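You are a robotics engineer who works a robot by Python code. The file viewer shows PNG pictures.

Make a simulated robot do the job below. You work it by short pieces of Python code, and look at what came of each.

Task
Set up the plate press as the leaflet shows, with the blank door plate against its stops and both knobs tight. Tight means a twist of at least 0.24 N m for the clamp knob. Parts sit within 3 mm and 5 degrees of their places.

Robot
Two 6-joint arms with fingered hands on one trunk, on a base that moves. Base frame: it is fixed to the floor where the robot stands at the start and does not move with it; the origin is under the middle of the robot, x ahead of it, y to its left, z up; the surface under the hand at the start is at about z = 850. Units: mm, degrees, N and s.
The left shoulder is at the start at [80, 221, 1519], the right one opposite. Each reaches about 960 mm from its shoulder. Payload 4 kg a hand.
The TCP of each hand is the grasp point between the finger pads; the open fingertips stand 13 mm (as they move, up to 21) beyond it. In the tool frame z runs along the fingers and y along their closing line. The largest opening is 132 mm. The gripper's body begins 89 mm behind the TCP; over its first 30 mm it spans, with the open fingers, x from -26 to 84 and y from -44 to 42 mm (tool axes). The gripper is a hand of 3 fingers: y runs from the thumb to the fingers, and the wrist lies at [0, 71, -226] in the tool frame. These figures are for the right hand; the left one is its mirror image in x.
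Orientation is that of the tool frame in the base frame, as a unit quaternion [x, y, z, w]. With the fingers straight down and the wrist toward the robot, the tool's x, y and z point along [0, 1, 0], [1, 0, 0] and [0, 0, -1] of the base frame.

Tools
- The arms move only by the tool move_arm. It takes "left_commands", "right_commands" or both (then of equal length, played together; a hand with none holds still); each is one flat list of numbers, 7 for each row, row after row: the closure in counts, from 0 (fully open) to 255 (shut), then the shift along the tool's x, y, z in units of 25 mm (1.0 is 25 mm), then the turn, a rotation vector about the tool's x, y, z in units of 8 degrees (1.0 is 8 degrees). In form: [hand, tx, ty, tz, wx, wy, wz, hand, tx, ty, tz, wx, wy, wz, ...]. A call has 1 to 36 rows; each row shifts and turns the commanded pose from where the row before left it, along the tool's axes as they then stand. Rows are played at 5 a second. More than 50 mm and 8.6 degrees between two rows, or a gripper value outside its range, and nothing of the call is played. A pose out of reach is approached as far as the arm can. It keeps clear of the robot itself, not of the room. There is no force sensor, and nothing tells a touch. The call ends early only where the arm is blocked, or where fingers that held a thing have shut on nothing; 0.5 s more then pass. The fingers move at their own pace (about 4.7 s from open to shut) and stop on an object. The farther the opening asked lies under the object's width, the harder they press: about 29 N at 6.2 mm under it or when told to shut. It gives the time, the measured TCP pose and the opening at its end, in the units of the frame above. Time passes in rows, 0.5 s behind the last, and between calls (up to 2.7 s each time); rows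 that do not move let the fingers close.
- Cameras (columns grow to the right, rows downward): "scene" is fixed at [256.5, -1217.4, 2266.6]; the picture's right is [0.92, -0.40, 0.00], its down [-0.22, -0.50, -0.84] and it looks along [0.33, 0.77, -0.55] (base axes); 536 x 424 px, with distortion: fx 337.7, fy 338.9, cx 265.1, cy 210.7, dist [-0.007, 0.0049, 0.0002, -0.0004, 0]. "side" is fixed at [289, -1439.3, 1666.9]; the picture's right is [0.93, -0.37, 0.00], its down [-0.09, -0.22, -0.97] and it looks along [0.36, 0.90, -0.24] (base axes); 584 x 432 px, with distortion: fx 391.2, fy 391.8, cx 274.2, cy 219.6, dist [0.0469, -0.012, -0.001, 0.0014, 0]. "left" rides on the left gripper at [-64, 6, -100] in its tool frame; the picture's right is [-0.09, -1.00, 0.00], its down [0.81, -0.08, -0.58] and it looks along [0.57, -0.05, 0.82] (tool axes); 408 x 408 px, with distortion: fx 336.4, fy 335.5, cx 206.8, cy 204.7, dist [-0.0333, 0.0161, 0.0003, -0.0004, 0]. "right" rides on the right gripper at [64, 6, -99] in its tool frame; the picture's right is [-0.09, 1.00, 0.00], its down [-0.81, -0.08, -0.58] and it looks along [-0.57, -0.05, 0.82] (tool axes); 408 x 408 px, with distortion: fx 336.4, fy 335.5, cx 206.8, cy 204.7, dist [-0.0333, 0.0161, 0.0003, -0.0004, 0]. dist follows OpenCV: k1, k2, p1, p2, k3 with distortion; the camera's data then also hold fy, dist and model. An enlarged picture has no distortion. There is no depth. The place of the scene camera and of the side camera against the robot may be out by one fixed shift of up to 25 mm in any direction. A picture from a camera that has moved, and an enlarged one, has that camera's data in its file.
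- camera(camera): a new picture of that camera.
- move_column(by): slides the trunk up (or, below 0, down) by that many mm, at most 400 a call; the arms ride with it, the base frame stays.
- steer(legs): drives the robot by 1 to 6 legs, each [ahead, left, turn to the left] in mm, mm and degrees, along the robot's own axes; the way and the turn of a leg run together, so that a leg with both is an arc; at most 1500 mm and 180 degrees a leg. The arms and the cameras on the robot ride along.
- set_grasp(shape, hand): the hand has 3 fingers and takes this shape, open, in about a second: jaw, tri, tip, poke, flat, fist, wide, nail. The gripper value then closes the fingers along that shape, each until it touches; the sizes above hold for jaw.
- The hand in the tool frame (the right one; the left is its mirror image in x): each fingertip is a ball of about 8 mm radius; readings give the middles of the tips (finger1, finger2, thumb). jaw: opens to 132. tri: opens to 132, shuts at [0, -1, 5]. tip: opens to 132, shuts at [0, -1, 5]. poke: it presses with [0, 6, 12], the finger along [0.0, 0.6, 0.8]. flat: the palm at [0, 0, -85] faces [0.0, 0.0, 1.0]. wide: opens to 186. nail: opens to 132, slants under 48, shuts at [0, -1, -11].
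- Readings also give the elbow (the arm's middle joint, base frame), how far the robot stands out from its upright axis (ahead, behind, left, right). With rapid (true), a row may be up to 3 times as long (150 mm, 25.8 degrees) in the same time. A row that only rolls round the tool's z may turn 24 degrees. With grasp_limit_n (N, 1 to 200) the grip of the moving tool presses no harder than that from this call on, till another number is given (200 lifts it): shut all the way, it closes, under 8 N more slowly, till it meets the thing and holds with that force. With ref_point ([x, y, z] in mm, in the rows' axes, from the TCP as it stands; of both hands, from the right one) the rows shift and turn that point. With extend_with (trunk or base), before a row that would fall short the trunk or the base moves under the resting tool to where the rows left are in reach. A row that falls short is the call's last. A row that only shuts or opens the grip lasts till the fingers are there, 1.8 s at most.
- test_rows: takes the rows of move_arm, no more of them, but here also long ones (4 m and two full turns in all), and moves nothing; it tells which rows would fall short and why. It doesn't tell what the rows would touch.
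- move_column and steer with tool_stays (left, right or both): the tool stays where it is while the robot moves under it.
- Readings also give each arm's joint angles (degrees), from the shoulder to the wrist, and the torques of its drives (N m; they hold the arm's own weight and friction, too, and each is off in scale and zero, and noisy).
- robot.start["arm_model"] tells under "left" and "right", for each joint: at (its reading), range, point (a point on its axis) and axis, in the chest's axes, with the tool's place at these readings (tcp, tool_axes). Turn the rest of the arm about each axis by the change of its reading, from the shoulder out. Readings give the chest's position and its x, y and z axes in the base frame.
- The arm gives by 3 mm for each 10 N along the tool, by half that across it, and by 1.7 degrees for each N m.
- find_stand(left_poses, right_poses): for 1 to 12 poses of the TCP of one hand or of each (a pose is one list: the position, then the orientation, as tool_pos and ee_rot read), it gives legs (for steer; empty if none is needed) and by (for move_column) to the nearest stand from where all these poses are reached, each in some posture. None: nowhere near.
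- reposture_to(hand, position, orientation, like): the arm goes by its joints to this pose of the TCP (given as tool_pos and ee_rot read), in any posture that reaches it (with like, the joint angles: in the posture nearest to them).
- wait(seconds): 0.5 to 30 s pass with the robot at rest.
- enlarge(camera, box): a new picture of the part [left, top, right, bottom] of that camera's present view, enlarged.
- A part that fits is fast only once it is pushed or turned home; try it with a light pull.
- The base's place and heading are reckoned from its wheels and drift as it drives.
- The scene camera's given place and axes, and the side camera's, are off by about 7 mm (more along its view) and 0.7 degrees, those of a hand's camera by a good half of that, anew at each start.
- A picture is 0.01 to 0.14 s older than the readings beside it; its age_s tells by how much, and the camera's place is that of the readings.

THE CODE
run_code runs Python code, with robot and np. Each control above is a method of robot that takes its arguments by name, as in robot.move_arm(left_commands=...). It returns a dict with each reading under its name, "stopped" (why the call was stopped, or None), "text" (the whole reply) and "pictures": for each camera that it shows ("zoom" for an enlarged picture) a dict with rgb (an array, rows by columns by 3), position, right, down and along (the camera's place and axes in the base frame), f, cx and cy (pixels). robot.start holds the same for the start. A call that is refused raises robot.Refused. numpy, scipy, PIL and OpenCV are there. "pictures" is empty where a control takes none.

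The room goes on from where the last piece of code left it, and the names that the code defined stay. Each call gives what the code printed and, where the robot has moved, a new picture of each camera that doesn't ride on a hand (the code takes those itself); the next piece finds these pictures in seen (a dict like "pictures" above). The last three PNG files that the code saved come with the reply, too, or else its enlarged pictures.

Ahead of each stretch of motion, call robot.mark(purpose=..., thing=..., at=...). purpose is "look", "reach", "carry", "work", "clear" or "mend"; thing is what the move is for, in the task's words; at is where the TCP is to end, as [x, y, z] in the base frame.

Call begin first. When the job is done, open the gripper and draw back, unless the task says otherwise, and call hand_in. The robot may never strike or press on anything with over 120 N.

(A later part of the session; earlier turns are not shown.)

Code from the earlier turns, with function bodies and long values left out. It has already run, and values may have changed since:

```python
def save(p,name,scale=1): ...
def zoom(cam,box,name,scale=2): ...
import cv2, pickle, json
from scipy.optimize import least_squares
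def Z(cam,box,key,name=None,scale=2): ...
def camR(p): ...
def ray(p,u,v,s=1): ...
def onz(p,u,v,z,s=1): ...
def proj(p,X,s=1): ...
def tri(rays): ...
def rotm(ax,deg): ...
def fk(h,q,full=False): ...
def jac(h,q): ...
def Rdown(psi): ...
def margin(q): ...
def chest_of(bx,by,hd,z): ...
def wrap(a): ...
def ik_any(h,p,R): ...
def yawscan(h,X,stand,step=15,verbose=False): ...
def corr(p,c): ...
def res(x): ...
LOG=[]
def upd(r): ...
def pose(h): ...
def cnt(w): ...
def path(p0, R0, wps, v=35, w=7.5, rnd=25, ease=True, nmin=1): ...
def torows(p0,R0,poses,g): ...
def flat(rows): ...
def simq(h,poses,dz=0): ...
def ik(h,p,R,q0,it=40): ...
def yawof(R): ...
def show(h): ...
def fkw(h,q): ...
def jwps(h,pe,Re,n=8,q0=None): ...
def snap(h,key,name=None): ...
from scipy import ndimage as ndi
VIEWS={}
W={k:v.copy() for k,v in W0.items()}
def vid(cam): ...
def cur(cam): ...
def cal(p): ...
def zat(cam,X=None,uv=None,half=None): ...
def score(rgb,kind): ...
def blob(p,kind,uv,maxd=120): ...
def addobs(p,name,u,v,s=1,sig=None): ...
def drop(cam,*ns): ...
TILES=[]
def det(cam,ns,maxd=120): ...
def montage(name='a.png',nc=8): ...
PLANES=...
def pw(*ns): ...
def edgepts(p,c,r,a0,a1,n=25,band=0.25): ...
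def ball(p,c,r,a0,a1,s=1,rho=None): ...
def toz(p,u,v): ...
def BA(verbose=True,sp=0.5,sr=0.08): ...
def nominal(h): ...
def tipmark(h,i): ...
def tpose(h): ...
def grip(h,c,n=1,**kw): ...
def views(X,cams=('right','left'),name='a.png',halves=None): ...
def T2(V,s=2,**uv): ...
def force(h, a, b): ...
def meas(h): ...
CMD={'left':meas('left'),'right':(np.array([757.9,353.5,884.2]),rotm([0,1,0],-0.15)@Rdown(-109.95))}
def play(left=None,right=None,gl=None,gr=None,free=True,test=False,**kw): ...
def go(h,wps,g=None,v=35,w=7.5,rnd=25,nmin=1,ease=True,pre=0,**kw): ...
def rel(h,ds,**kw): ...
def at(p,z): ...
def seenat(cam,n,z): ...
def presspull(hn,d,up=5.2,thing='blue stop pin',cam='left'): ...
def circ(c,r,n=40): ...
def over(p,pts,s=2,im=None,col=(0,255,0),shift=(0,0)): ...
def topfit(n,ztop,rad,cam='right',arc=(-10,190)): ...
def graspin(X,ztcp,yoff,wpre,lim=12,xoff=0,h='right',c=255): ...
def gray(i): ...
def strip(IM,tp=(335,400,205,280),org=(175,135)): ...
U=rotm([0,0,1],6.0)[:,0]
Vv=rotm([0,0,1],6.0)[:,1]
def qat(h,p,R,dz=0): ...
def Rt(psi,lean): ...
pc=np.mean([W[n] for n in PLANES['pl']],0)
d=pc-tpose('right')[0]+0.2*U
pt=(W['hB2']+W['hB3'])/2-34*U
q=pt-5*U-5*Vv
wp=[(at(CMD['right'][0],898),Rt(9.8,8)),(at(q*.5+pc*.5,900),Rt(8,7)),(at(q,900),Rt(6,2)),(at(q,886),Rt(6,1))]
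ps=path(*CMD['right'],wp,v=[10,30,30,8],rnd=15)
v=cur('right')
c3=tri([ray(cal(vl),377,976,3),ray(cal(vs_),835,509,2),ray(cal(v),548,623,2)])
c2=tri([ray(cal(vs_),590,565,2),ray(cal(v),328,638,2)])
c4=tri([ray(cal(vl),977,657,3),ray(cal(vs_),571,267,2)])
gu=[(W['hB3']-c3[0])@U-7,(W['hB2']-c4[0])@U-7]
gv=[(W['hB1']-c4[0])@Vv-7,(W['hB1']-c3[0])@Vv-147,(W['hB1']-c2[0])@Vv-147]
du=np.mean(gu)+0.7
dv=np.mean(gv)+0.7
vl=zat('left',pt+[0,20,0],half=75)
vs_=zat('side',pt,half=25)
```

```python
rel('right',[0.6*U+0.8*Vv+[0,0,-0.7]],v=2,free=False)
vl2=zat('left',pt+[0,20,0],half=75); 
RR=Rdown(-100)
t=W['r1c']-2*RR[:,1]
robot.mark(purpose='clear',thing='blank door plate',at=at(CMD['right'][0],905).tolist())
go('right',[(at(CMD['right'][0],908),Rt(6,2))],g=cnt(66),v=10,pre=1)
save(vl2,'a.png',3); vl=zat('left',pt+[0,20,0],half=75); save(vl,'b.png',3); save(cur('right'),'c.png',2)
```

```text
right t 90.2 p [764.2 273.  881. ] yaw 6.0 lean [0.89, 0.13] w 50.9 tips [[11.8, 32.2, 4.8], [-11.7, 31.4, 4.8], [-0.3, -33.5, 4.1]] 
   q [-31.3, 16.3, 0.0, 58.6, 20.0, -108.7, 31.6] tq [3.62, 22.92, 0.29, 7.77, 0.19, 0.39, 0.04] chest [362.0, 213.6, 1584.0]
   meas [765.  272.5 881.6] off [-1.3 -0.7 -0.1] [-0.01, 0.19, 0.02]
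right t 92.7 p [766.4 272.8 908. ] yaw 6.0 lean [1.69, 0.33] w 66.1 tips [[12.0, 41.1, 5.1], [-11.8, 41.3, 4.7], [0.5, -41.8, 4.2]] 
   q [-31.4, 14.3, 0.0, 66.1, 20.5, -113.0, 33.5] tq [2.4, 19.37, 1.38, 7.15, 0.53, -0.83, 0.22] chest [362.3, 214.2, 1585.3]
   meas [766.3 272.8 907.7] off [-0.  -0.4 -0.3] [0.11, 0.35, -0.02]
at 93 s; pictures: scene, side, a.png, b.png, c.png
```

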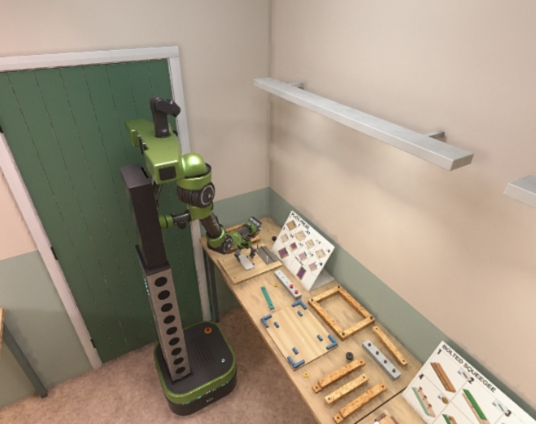

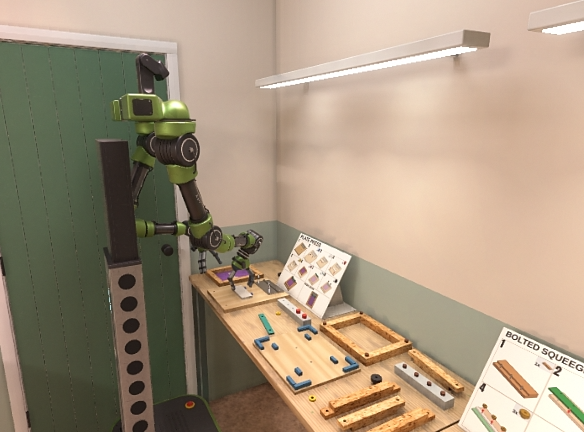

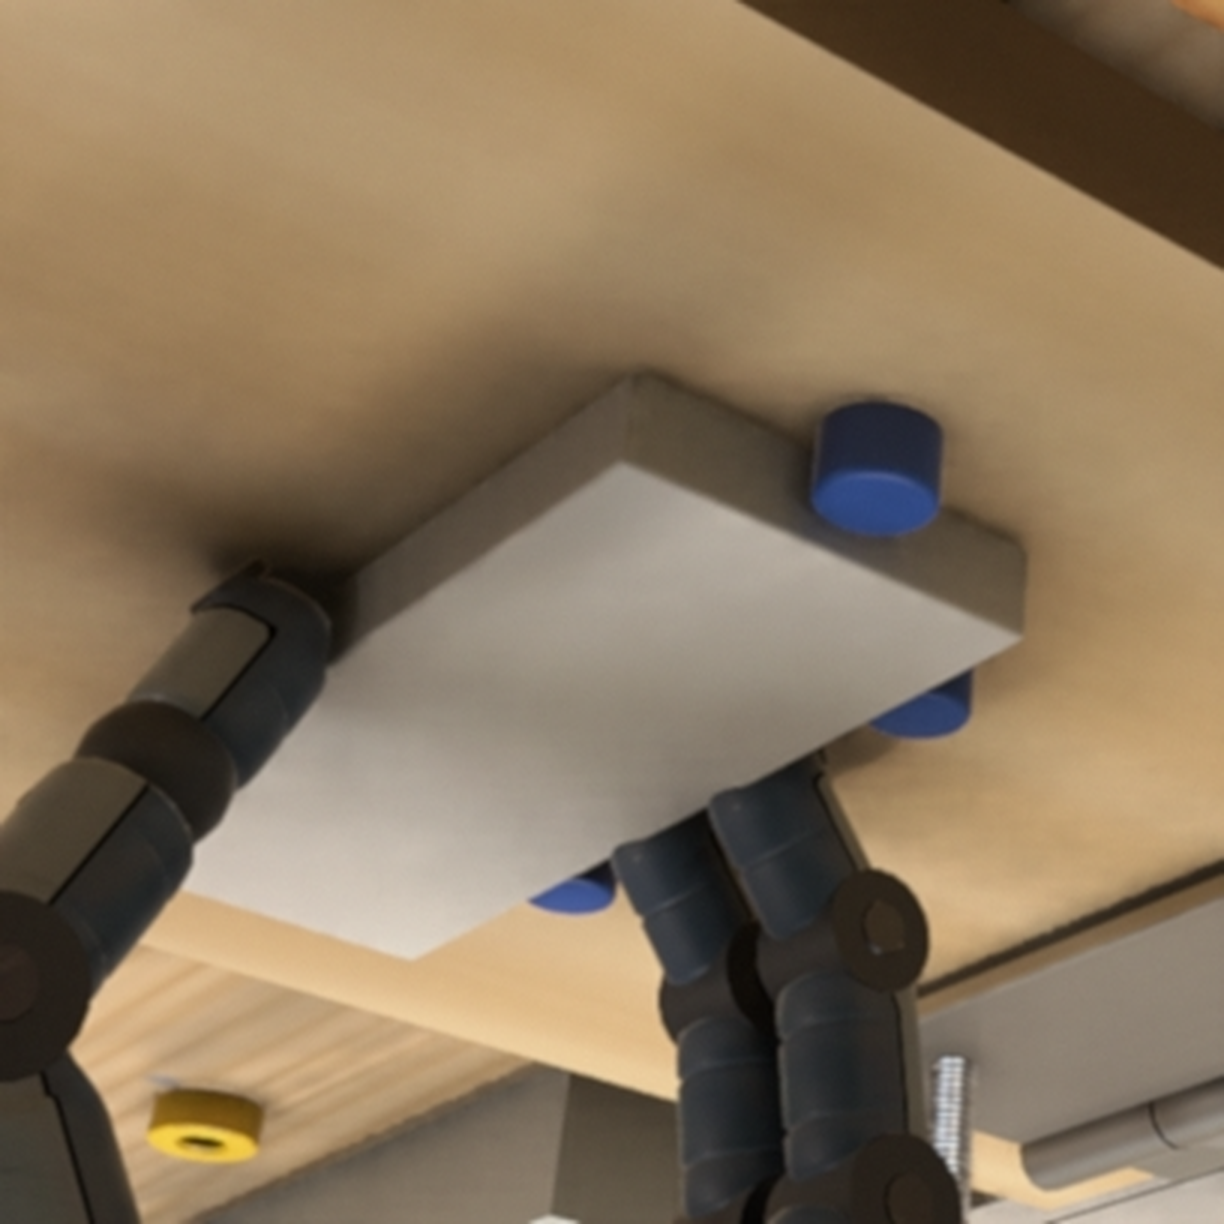

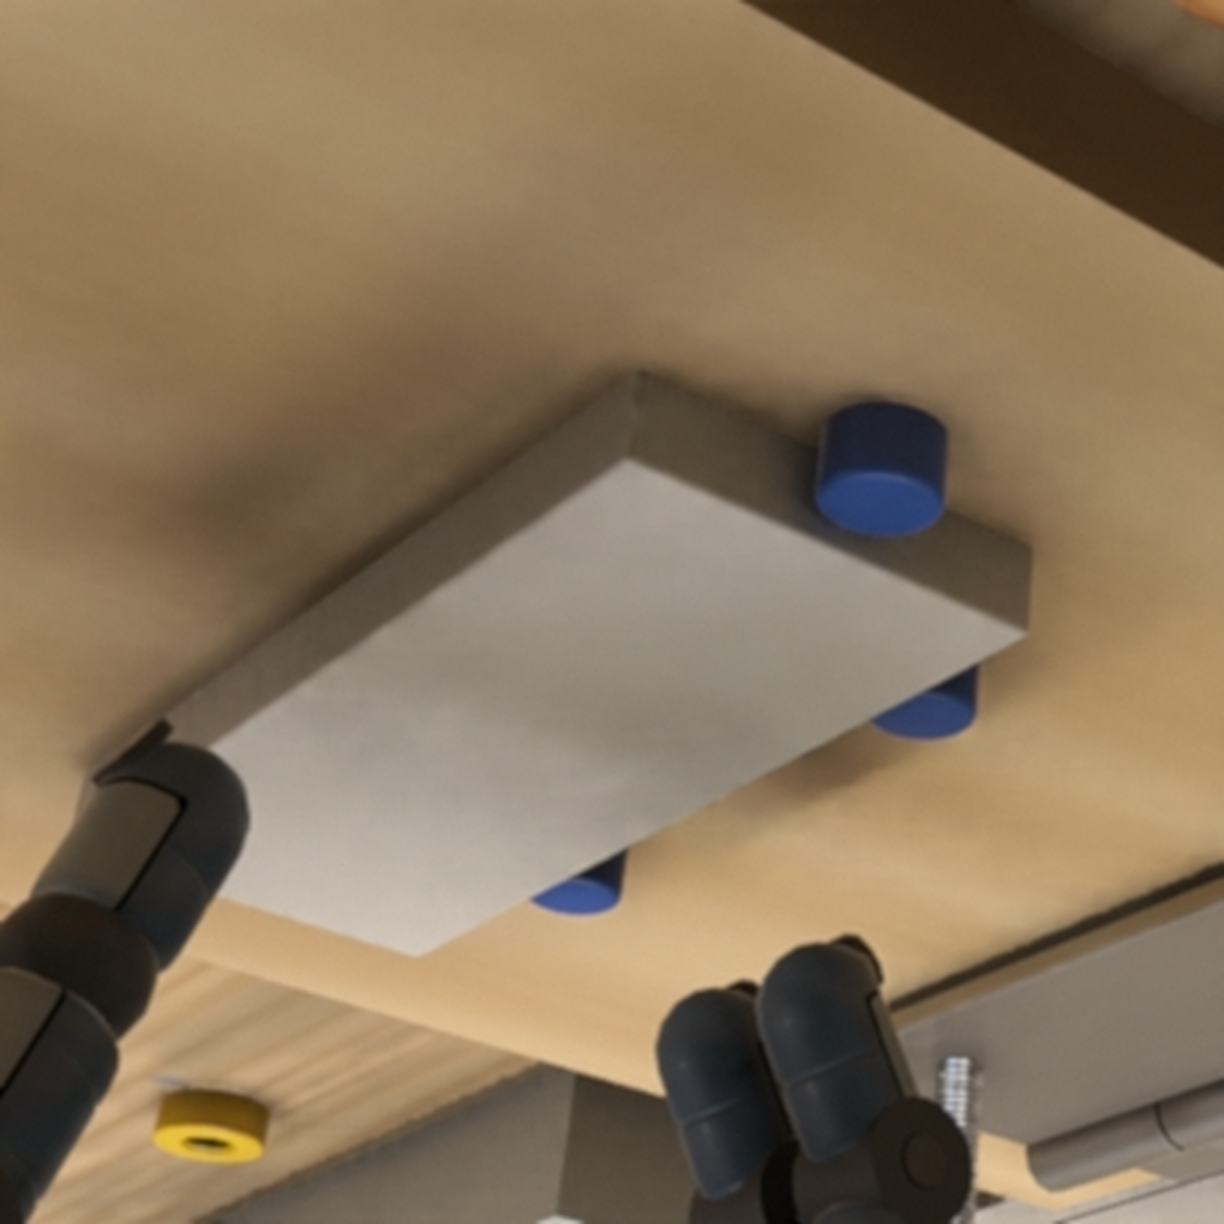

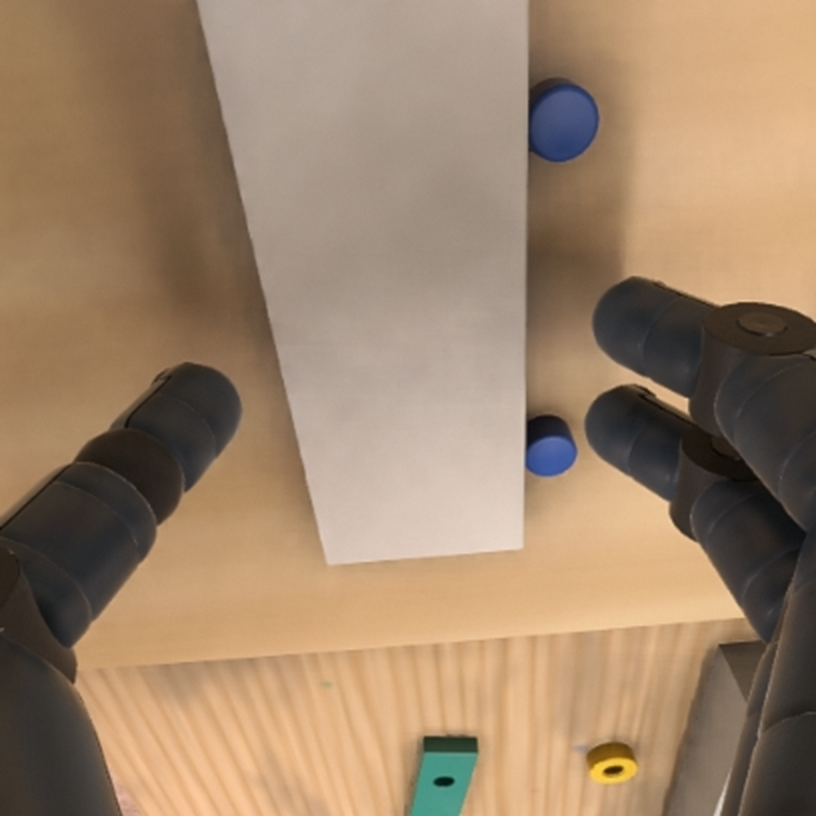

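```python
pin=onz(cal(vl),880,503,876.6,3); 
for uv_ in((628,459),(1027,634),(418,955)):
    c=onz(cal(vl),*uv_,879.9,3); print((c-pin)@U,(c-pin)@Vv)
det('right',['barh1']); addobs(cur('right'),'sp1',613,769,2,.002); TILES.clear()
RR=Rdown(-108); t=W['r1c']-1.5*RR[:,1]
robot.mark(purpose='reach',thing='red rest pin',at=at(t,895).tolist())
go('right',[([800,190,925],Rt(-25,2)),(at(t+[-10,20,0],935),Rdown(-102)),(at(t,913),RR)],g=cnt(34),v=[35,35,14],w=8.2)
V=views(W['r1c'],('right','side'))
X=topfit('r1c',893.5,10.3); print(W['r1c'])
```

```text
-27.633922139381244 -6.651572394971224
26.773333156505984 -6.981264397162685
25.679308648660058 -146.00266419543914
right t 97.5 p [927.2 -33.4 914.3] yaw -108.1 lean [-0.24, -0.08] w 32.7 tips [[12.5, 25.5, 5.3], [-12.4, 24.8, 6.2], [0.6, -25.7, 3.9]] 
   q [18.5, 13.0, 0.0, 68.7, 40.4, -80.4, 88.7] tq [2.52, 19.32, 0.52, 7.34, 0.57, -0.16, 0.21] chest [362.3, 212.7, 1584.4]
   meas [927.5 -33.6 914.4] off [0.6 0.1 1.4] [-0.08, 0.2, -0.09]
top [928.2 -34.9 893.5] r 9.84 res 0.94
[926.4 -35.1 886.9]
at 97 s; pictures: scene, side, a.png, b.png
```

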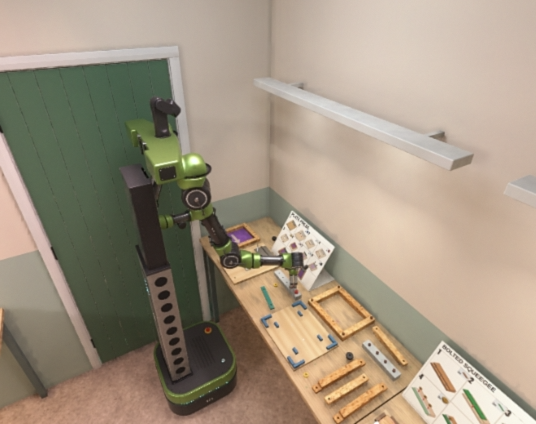

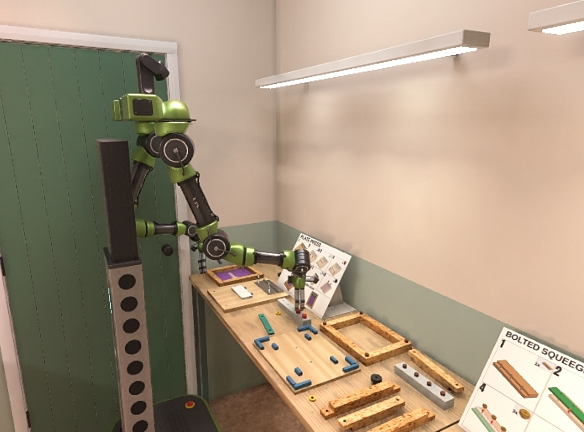

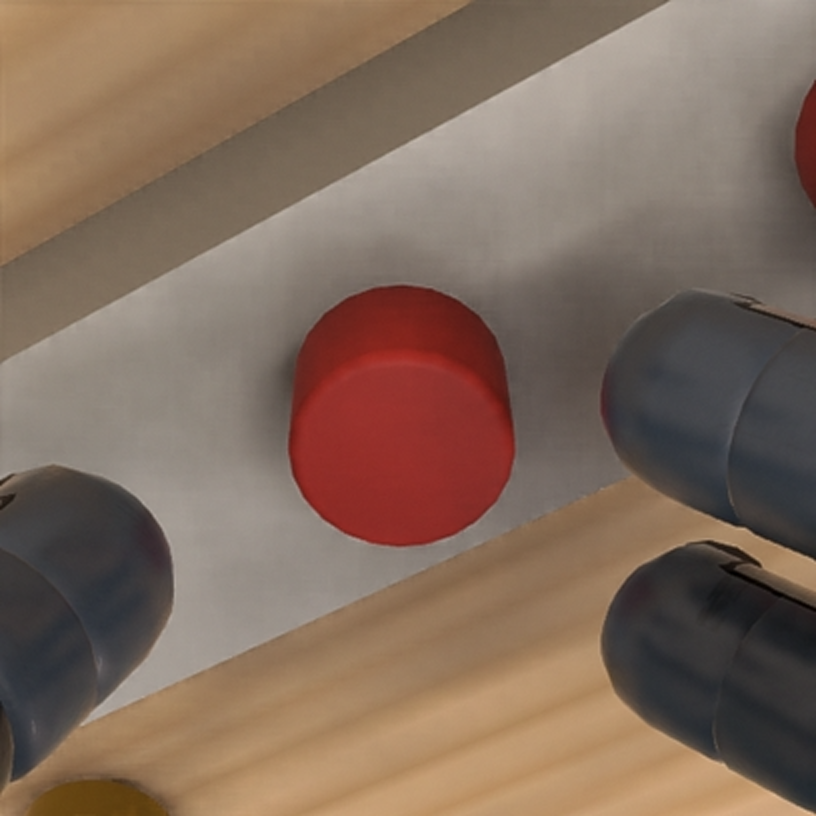

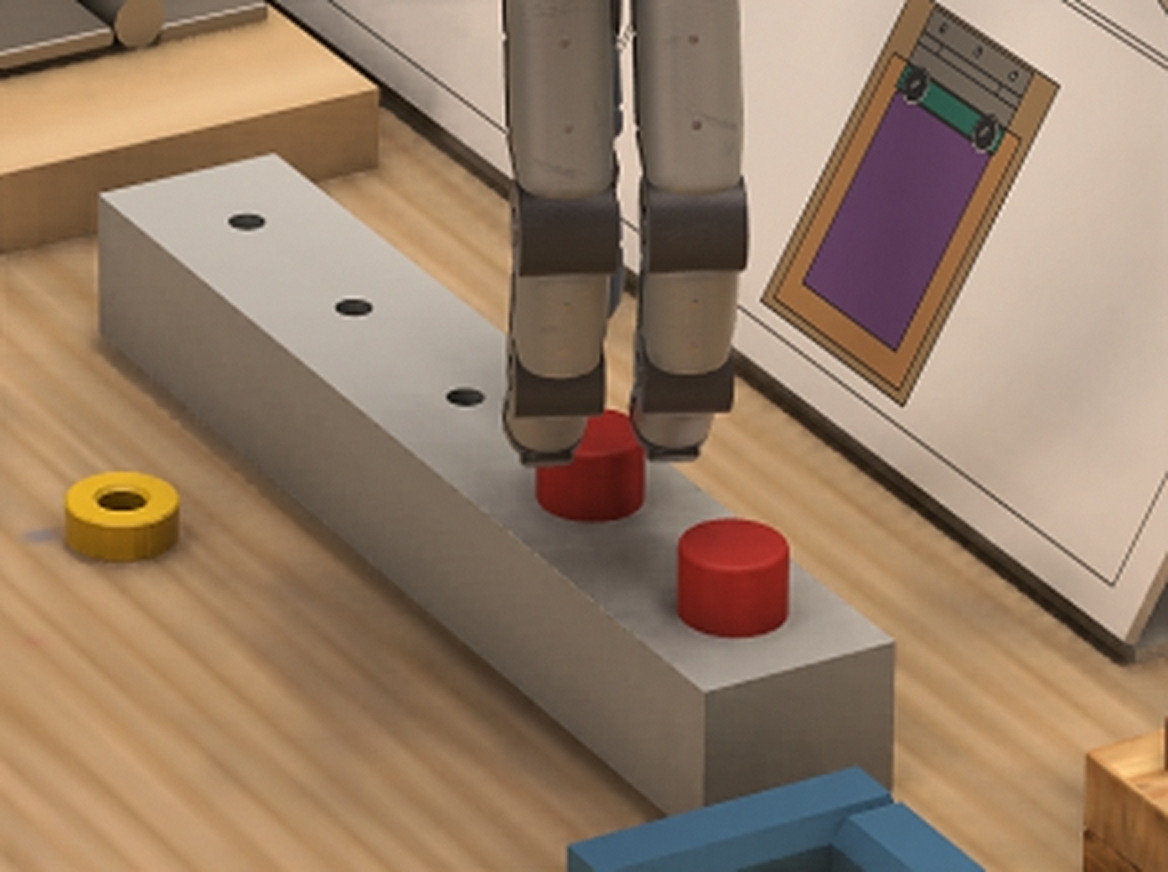

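```python
graspin(X,896,2.2,27,lim=20,xoff=0)
V=views(W['r1c'],('right','left'))
t=W['hRL']-2.2*RR[:,1]
wpR=[(at(CMD['right'][0],914),None),(at(CMD['right'][0],940),None),(at(t+[20,-25,0],932),None),(at(t,908),None)]
go('right',wpR,v=[7,14,40,15],rnd=18,test=True); print(qat('right',at(t,884),RR))
```

```text
d [  1.3   0.8 -18. ]
right t 100.3 p [927.8 -32.8 897.1] yaw -108.1 lean [-0.24, -0.08] w 13.0 tips [[11.6, 11.6, 5.6], [-11.8, 13.1, 5.0], [0.4, -14.1, 2.5]] 
   q [18.4, 14.1, 0.0, 64.0, 40.9, -77.7, 86.4] tq [2.41, 20.91, 0.62, 7.82, 0.96, -0.18, 0.24] chest [362.3, 212.7, 1584.4]
   meas [928.7 -33.4 896. ] off [ 0.3 -0.6  0.5] [-0.04, 0.14, -0.07]
21 rows; every row is in reach
right fingertips at the last pose, as now bent (base frame): [[654.0, 334.0, 902.0], [630.0, 340.0, 902.0], [650.0, 361.0, 904.0]]
[-54.   -6.4  86.   12.3 -41.1 161.1]
at 100 s; pictures: scene, side, a.png, b.png
```

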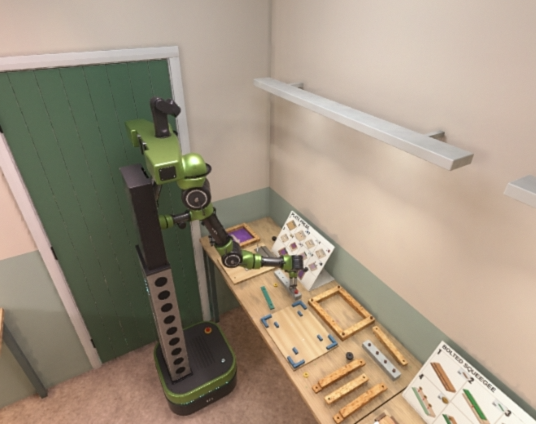

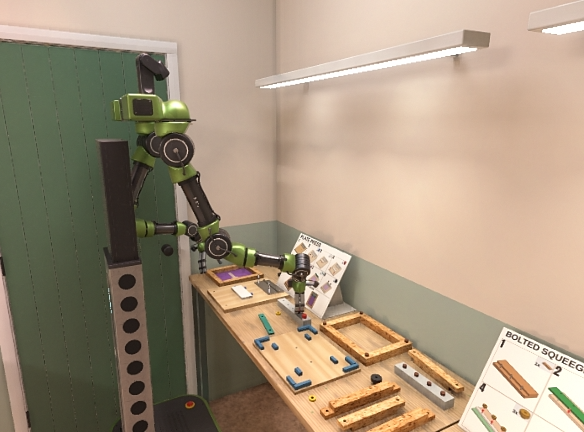

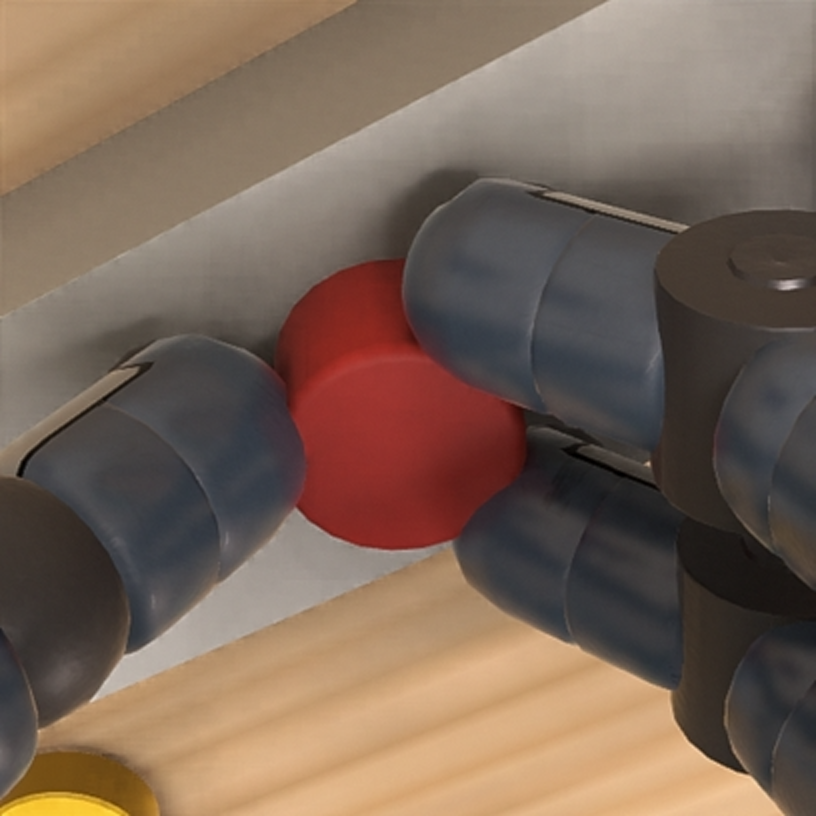

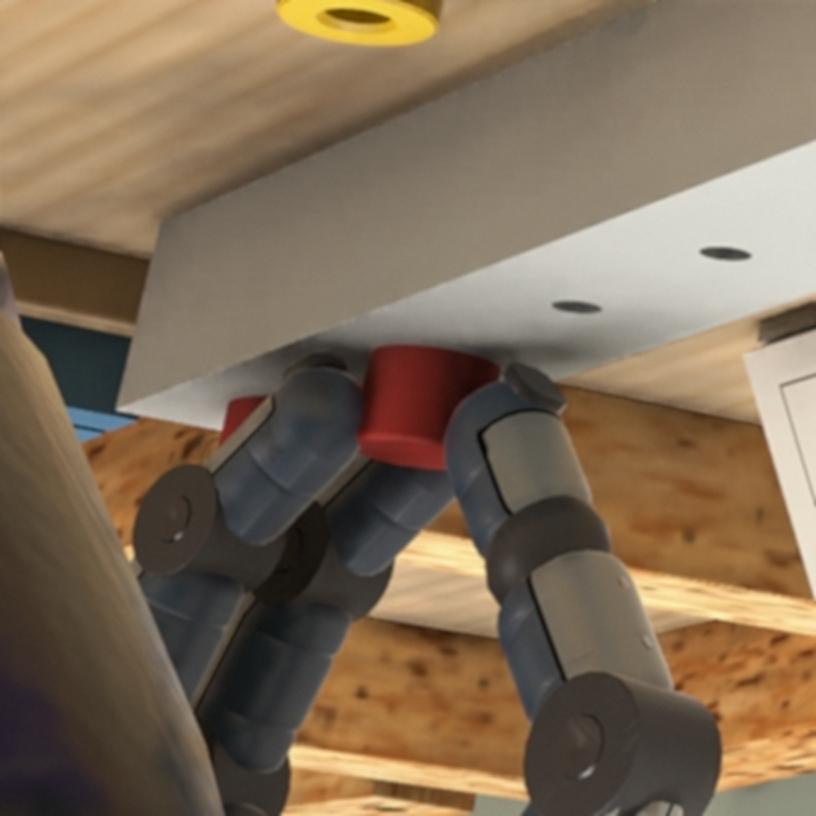

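```python
robot.mark(purpose='carry',thing='red rest pin',at=at(t,884).tolist())
go('right',wpR,v=[7,14,40,15],rnd=18)
V=views(W['hRL']+[0,0,12],('right','left','side'),halves={'left':50})
```

```text
right t 105.4 p [646.  350.1 908.4] yaw -108.1 lean [-0.24, -0.08] w 13.0 tips [[11.6, 11.6, 5.6], [-11.8, 13.1, 5.0], [0.4, -14.1, 2.5]] 
   q [-54.4, -7.7, 0.0, 91.6, 11.0, -45.2, 163.1] tq [3.87, 9.92, 0.05, 8.67, 0.33, 0.81, 0.15] chest [361.6, 213.7, 1583.7]
   meas [645.8 349.4 908. ] off [0.  1.2 0. ] [-0.05, 0.13, -0.03]
at 105 s; pictures: scene, side, a.png, b.png, c.png
```

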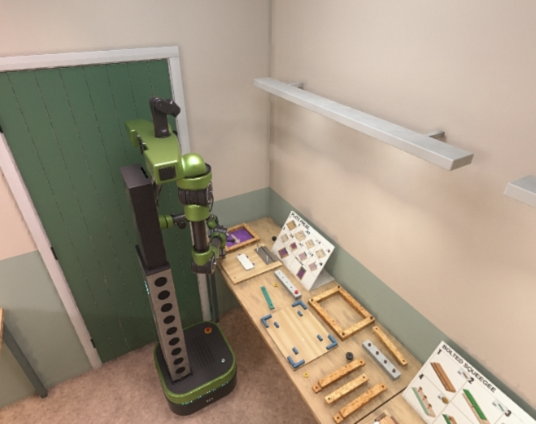

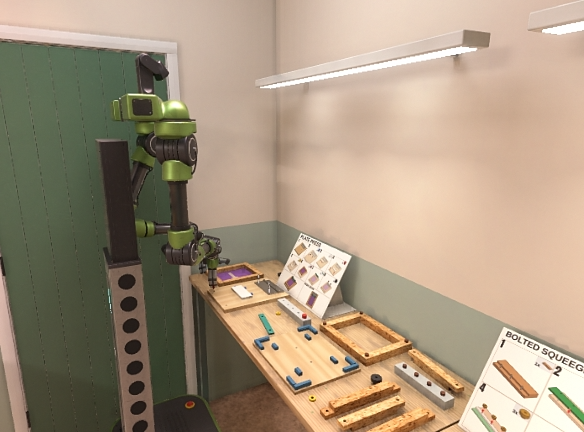

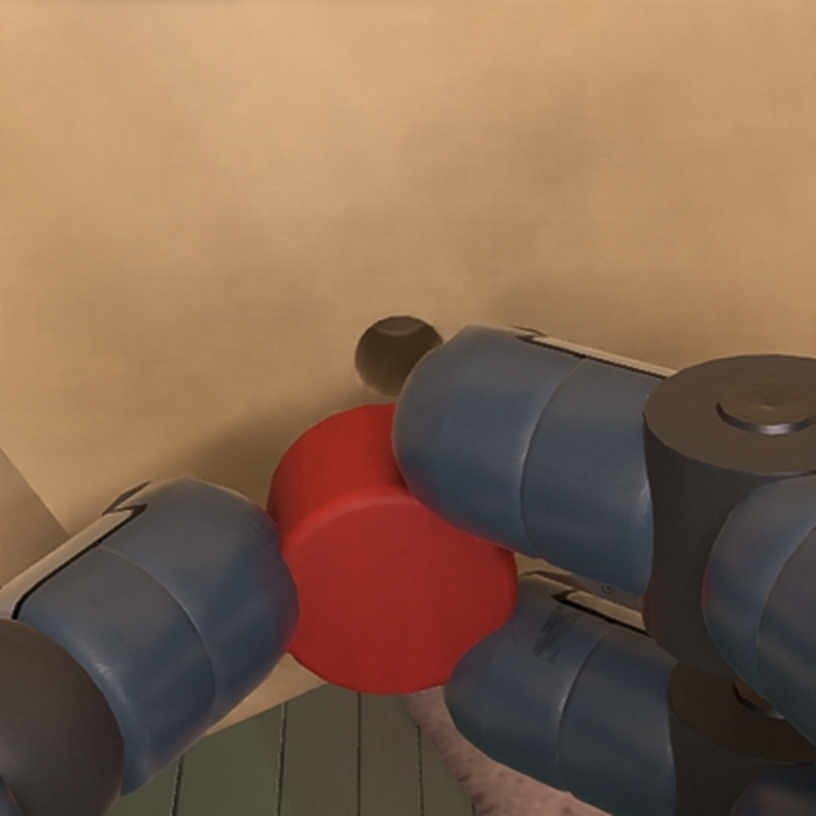

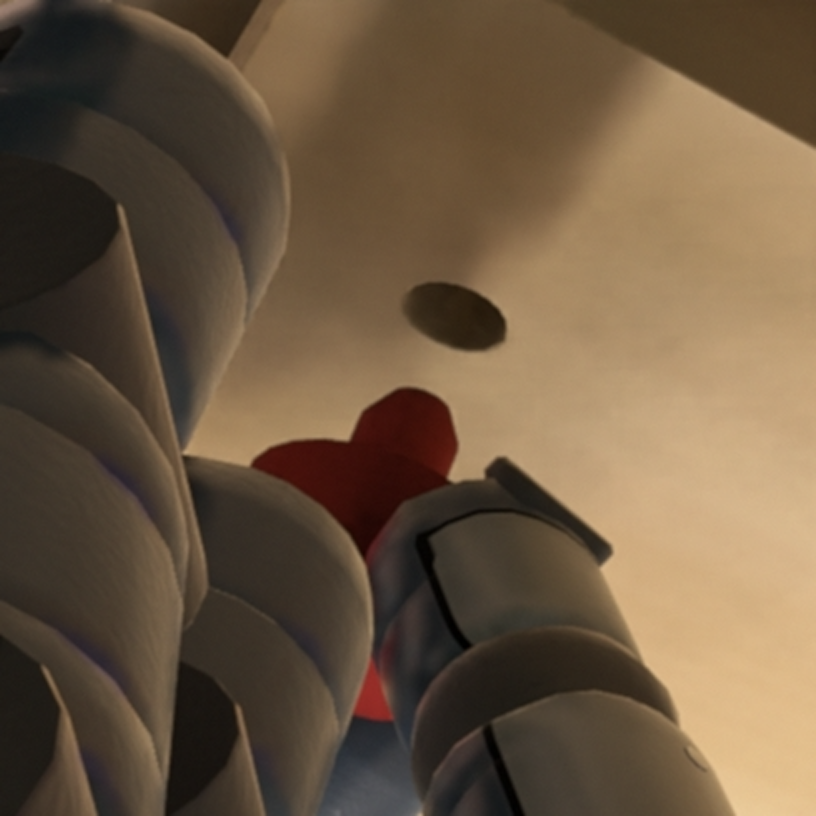

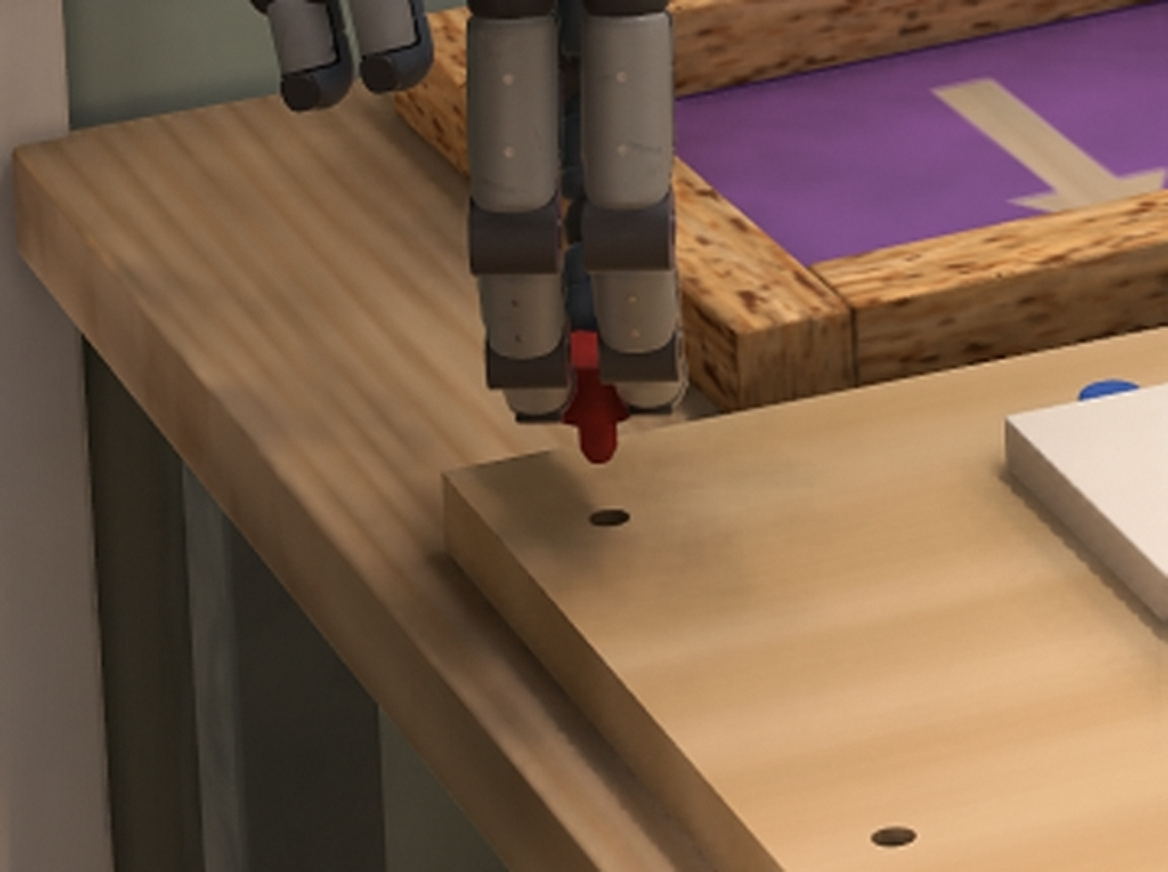

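```python
tip=T2(V,left=(410,407),side=(599,459)); hole=T2(V,left=(455,316),side=(609,517)); d=hole[0]-tip[0]; print(tip,hole,d)
hr=onz(cal(V['right']),399,355,867.9,2); tp,tR=tpose('right'); print('hole by right',hr)
zt=867.9-d[2]+25-0.5
top=onz(cal(V['right']),392,590,zt,2); bot=onz(cal(V['right']),381,508,zt-13,2); print('top',top-hr,'bot',bot-hr,'tip',-d, 'tcp',tp-hr)
```

```text
(array([643.9, 347.7, 880.8]), array([0., 0.])) (array([645.1, 345.8, 868.2]), array([0.1, 0.1])) [  1.2  -1.8 -12.6]
hole by right [645.3 346.8 867.9]
top [-1.3  1.8 37.1] bot [-1.4  2.7 24.1] tip [-1.2  1.8 12.6] tcp [ 0.5  2.3 39.9]
at 105 s; pictures: none, as the robot has not moved
```

```python
d=np.array([1.2,-2.1,-12.6])
rel('right',[d*[1,1,.6],d+[0,0,-5]],v=4,free=False); ref=LOG[-1]
V=views(W['hRL']+[0,0,8],('right','left','side'),halves={'left':50})
```

```text
right t 107.1 p [646.4 346.6 889.9] yaw -108.1 lean [-0.24, -0.08] w 13.0 tips [[11.6, 11.6, 5.6], [-11.8, 13.1, 5.0], [0.4, -14.1, 2.5]] 
   q [-53.8, -7.3, 0.0, 88.1, 12.1, -42.2, 161.4] tq [2.61, 9.3, 1.1, 8.54, 0.28, 0.73, -0.05] chest [361.3, 213.7, 1583.7]
   meas [647.6 346.  889.8] off [ 0.6 -0.7 -0.6] [0.02, 0.04, -0.03]
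at 107 s; pictures: scene, side, a.png, b.png, c.png
```

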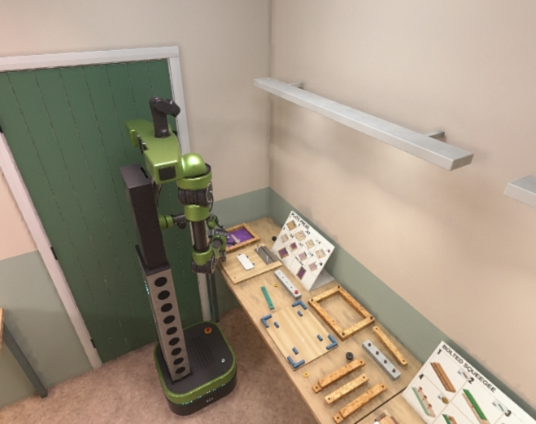

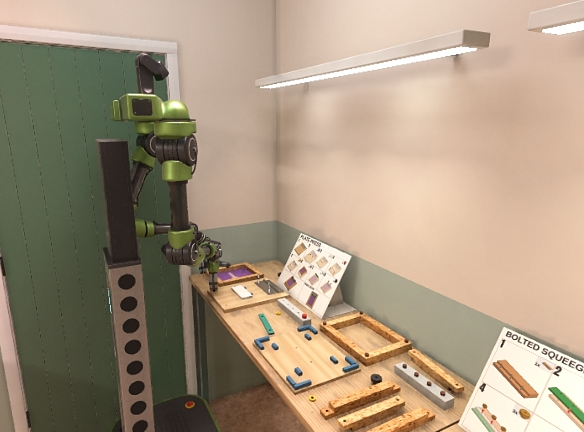

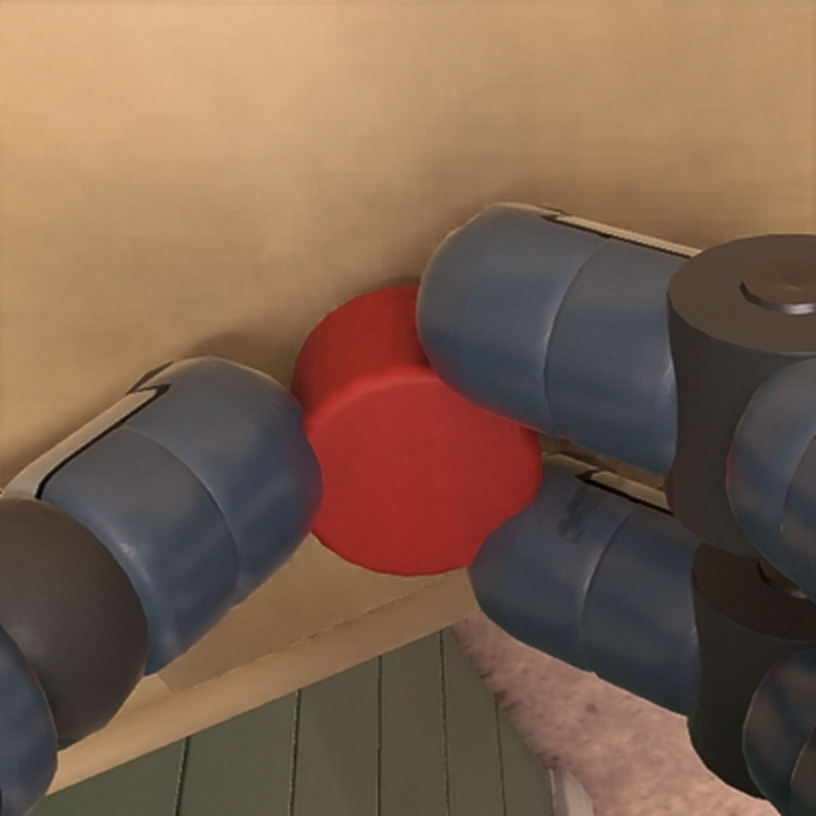

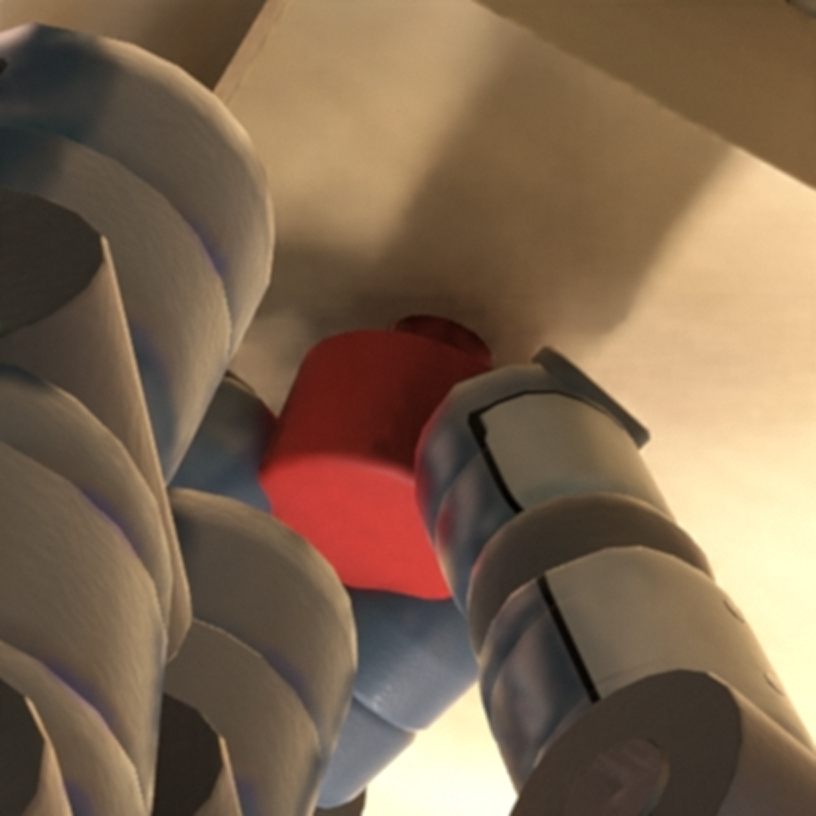

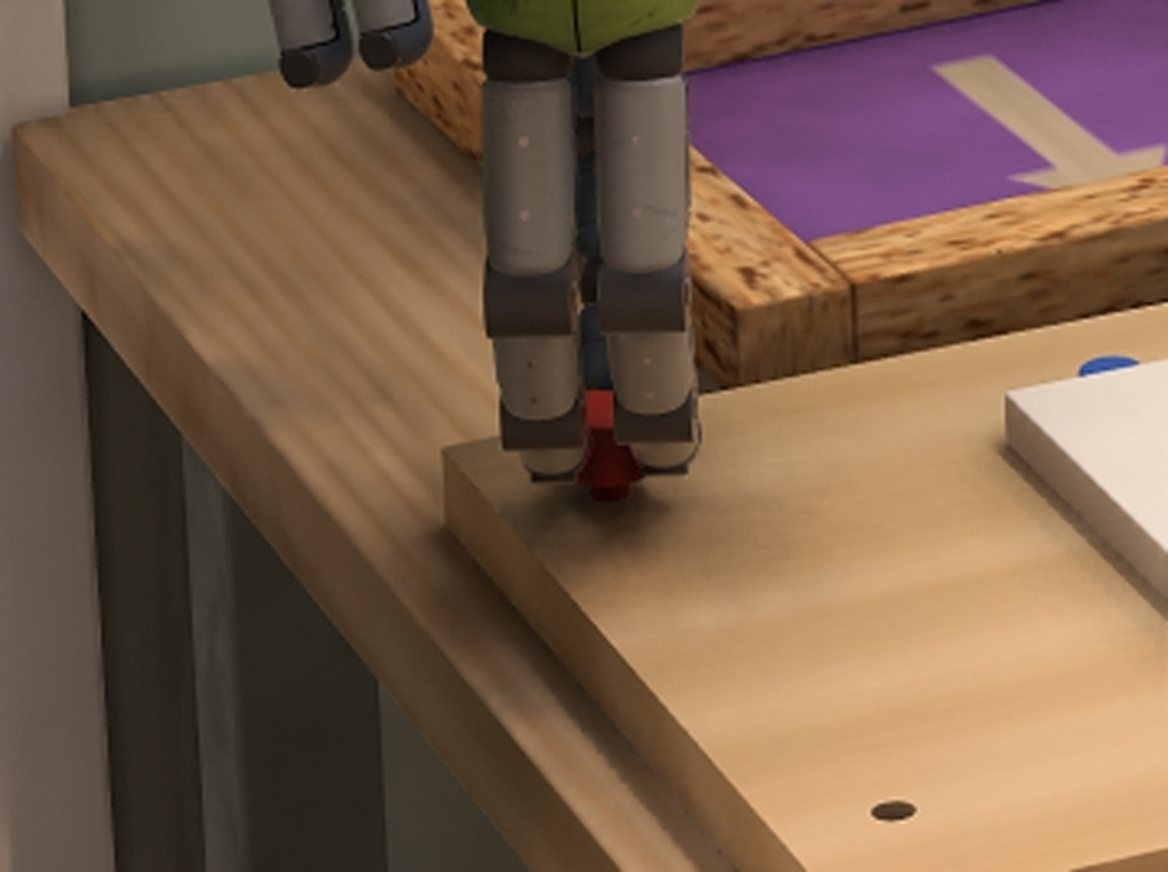

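```python
presspull('hRL',[0,0,-11.5],up=8,thing='red rest pin')
```

```text
right t 108.6 p [646.5 347.5 882.3] yaw -108.2 lean [-0.21, 0.15] w 13.2 tips [[11.6, 10.0, 3.8], [-11.7, 11.5, 4.1], [0.4, -14.1, 2.5]] 
   q [-53.9, -6.8, 0.0, 86.3, 12.4, -40.8, 161.1] tq [2.77, 6.39, 0.5, 3.88, -0.11, 0.06, -0.01] chest [360.8, 213.8, 1585.5]
   meas [646.9 346.6 882.5] off [-0.1 -0.1  3.6] [0.17, 0.0, -0.1]
F [-0.8  0.1 11.1]
right t 109.9 p [646.2 347.1 884. ] yaw -108.1 lean [-0.26, -0.19] w 13.1 tips [[11.6, 10.0, 3.8], [-11.7, 11.5, 4.1], [-0.3, -14.6, 3.3]] 
   q [-54.0, -7.0, 0.0, 86.9, 12.2, -41.4, 161.3] tq [3.53, 10.06, 0.75, 10.73, 0.07, 0.1, 0.0] chest [361.6, 214.9, 1583.1]
   meas [646.9 346.6 884.1] off [-0.1 -0.  -2.9] [-0.19, 0.05, 0.01]
F [  1.8   6.2 -11.2]
at 110 s; pictures: scene, side, a.png
```

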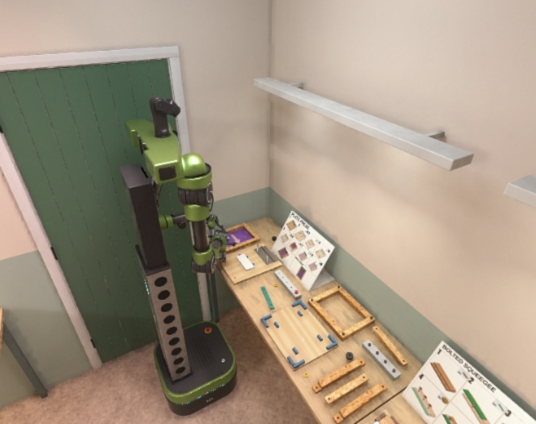

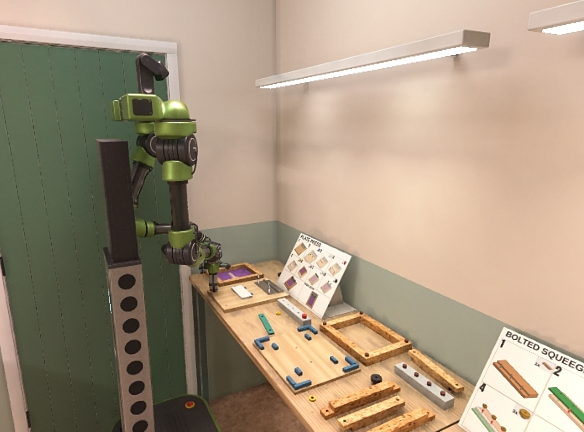

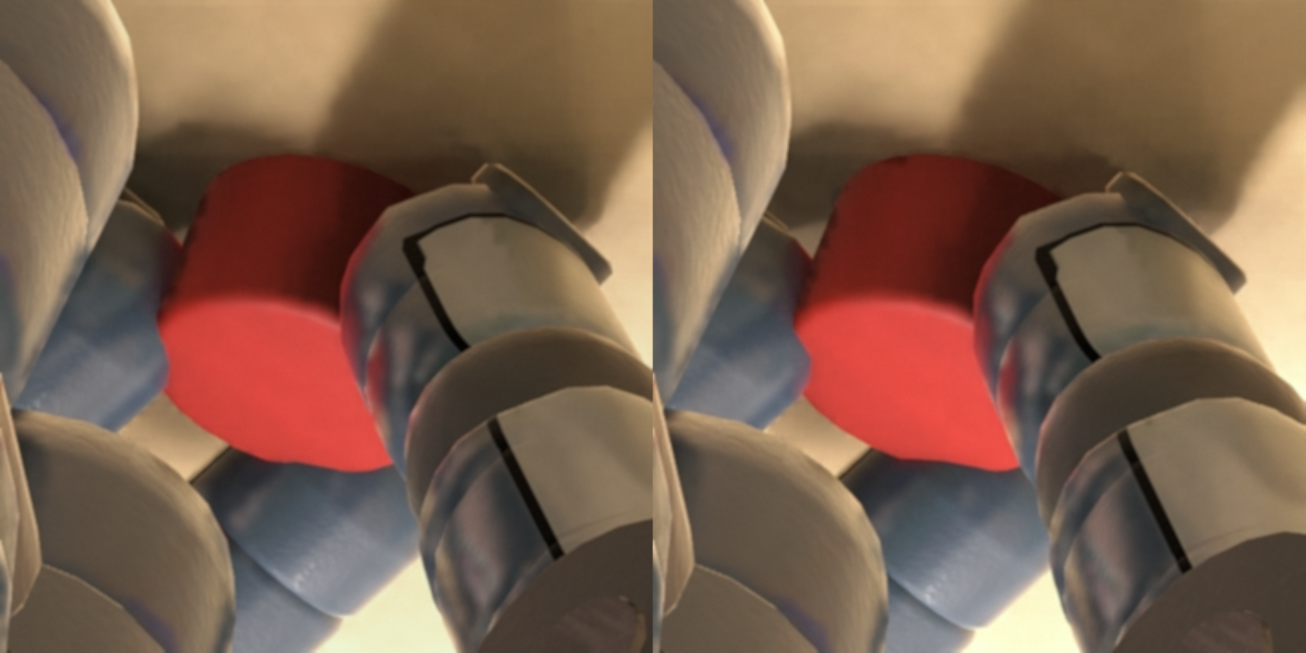

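```python
print([k for k in VIEWS if k.startswith('left')])
def lk(A,B,c,hw,mask=None):
    A=cv2.GaussianBlur(A.astype(np.float32),(0,0),0.7);B=cv2.GaussianBlur(B.astype(np.float32),(0,0),0.7)
    ys,xs=np.mgrid[c[1]-hw[1]:c[1]+hw[1]+.1,c[0]-hw[0]:c[0]+hw[0]+.1]
    def feat(I,d): 
        v=np.stack([ndi.map_coordinates(I[...,k],[ys+d[1],xs+d[0]],order=3) for k in range(3)],-1)
        return ((v[...,2]-v[...,0])/v.sum(-1)).ravel() if mask else v.mean(-1).ravel()/v.mean()
    fa=feat(A,(0,0)); return least_squares(lambda x:feat(B,x[:2]-1)*x[2]+x[3]-fa,[1,1,1,0],diff_step=1e-2).x[:2]-1
A=VIEWS['left@88.0']
def full(u,v):
    o,d=ray(vl,u,v,3); return proj(VIEWS[vl['vid']],o+300*d)[0]
pts={'pin1':(full(895,430),(9,5),1),'pin2':(full(950,728),(5,3),1),'pin3':(full(555,910),(2,1),1),'spacer':(full(210,1130),(9,7),1),'stud':(full(958,1075),(5,5),0),'frcorner':((187,145),(10,10),0),'hRL':((64,156),(8,8),0),'hingeL':((268,258),(8,8),0)}
for k in('left@89.6','left@90.2','left@92.7'):
    print(k,{n:np.round(lk(A['rgb'],VIEWS[k]['rgb'],*p),2).tolist() for n,p in pts.items()})
```

```text
['left@10.8', 'left@0.0', 'left@12.7', 'left@14.5', 'left@16.6', 'left@17.8', 'left@21.3', 'left@22.7', 'left@24.3', 'left@25.7', 'left@30.2', 'left@32.7', 'left@33.8', 'left@37.1', 'left@38.7', 'left@40.0', 'left@41.0', 'left@45.6', 'left@48.2', 'left@51.8', 'left@53.4', 'left@54.8', 'left@55.8', 'left@56.4', 'left@58.8', 'left@60.2', 'left@61.9', 'left@64.6', 'left@66.0', 'left@67.7', 'left@69.8', 'left@73.3', 'left@76.1', 'left@88.0', 'left@89.6', 'left@90.2', 'left@92.7', 'left@100.3', 'left@105.4', 'left@107.1', 'left@108.6', 'left@109.9']
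left@89.6 {'pin1': [-0.1, 0.21], 'pin2': [0.07, 0.26], 'pin3': [1.04, -0.11], 'spacer': [0.04, -0.01], 'stud': [0.42, -0.01], 'frcorner': [0.03, 0.07], 'hRL': [0.03, 0.1], 'hingeL': [-0.02, -0.03]}
left@90.2 {'pin1': [0.39, 0.08], 'pin2': [0.41, 0.11], 'pin3': [1.6, -0.32], 'spacer': [0.34, -0.07], 'stud': [0.81, 0.32], 'frcorner': [0.62, 0.01], 'hRL': [0.67, 0.05], 'hingeL': [0.5, -0.25]}
left@92.7 {'pin1': [-0.0, 0.1], 'pin2': [0.07, 0.01], 'pin3': [0.81, -0.15], 'spacer': [0.03, -0.03], 'stud': [0.56, -0.65], 'frcorner': [0.03, -0.01], 'hRL': [0.15, 0.0], 'hingeL': [0.07, -0.06]}
at 110 s; pictures: none, as the robot has not moved
```

```python
t=W['r2c']-2.2*RR[:,1]+1.0*RR[:,0]
robot.mark(purpose='reach',thing='red rest pin',at=at(t,896).tolist())
go('right',[(at(CMD['right'][0],925),None),(at(t+[-15,20,0],937),RR),(at(t,913),RR)],g=cnt(30),v=[18,42,15],pre=1)
V=views(W['r2c'],('right',))
X=topfit('r2c',893.5,10); print(W['r2c'])
graspin(X,895.5,2.2,27,lim=17,xoff=0.3)
V=views(W['r2c'],('right','side')); save(zat('left',W['hRL']+[0,0,6]),'c.png',2)
```

```text
right t 115.9 p [932.5 -84.3 914.2] yaw -108.1 lean [0.06, -0.36] w 29.7 tips [[12.4, 22.7, 4.8], [-12.4, 21.1, 5.8], [-0.2, -23.9, 4.1]] 
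   q [24.2, 16.3, 0.0, 64.2, 40.2, -82.9, 83.4] tq [2.15, 20.98, 0.46, 8.46, 0.62, -0.22, 0.32] chest [363.1, 212.2, 1584.3]
   meas [933.9 -83.8 913.9] off [ 0.8 -0.7  0.9] [-0.33, -0.08, -0.05]
top [934.5 -84.2 893.5] r 9.82 res 0.94
[931.5 -84.8 886.9]
d [  0.2   1.5 -18.1]
right t 119.1 p [933.3 -82.4 896.1] yaw -108.1 lean [-0.04, -0.23] w 12.8 tips [[11.7, 13.1, 4.1], [-12.0, 15.7, 5.2], [-0.3, -12.8, 2.8]] 
   q [24.0, 17.5, 0.0, 59.2, 40.6, -79.9, 81.0] tq [3.4, 21.02, 0.9, 7.93, 0.61, -0.21, 0.24] chest [363.0, 212.3, 1584.3]
   meas [934.1 -82.4 895.9] off [ 0.4 -0.5  0.6] [-0.06, 0.03, -0.0]
at 119 s; pictures: scene, side, a.png, b.png, c.png
```

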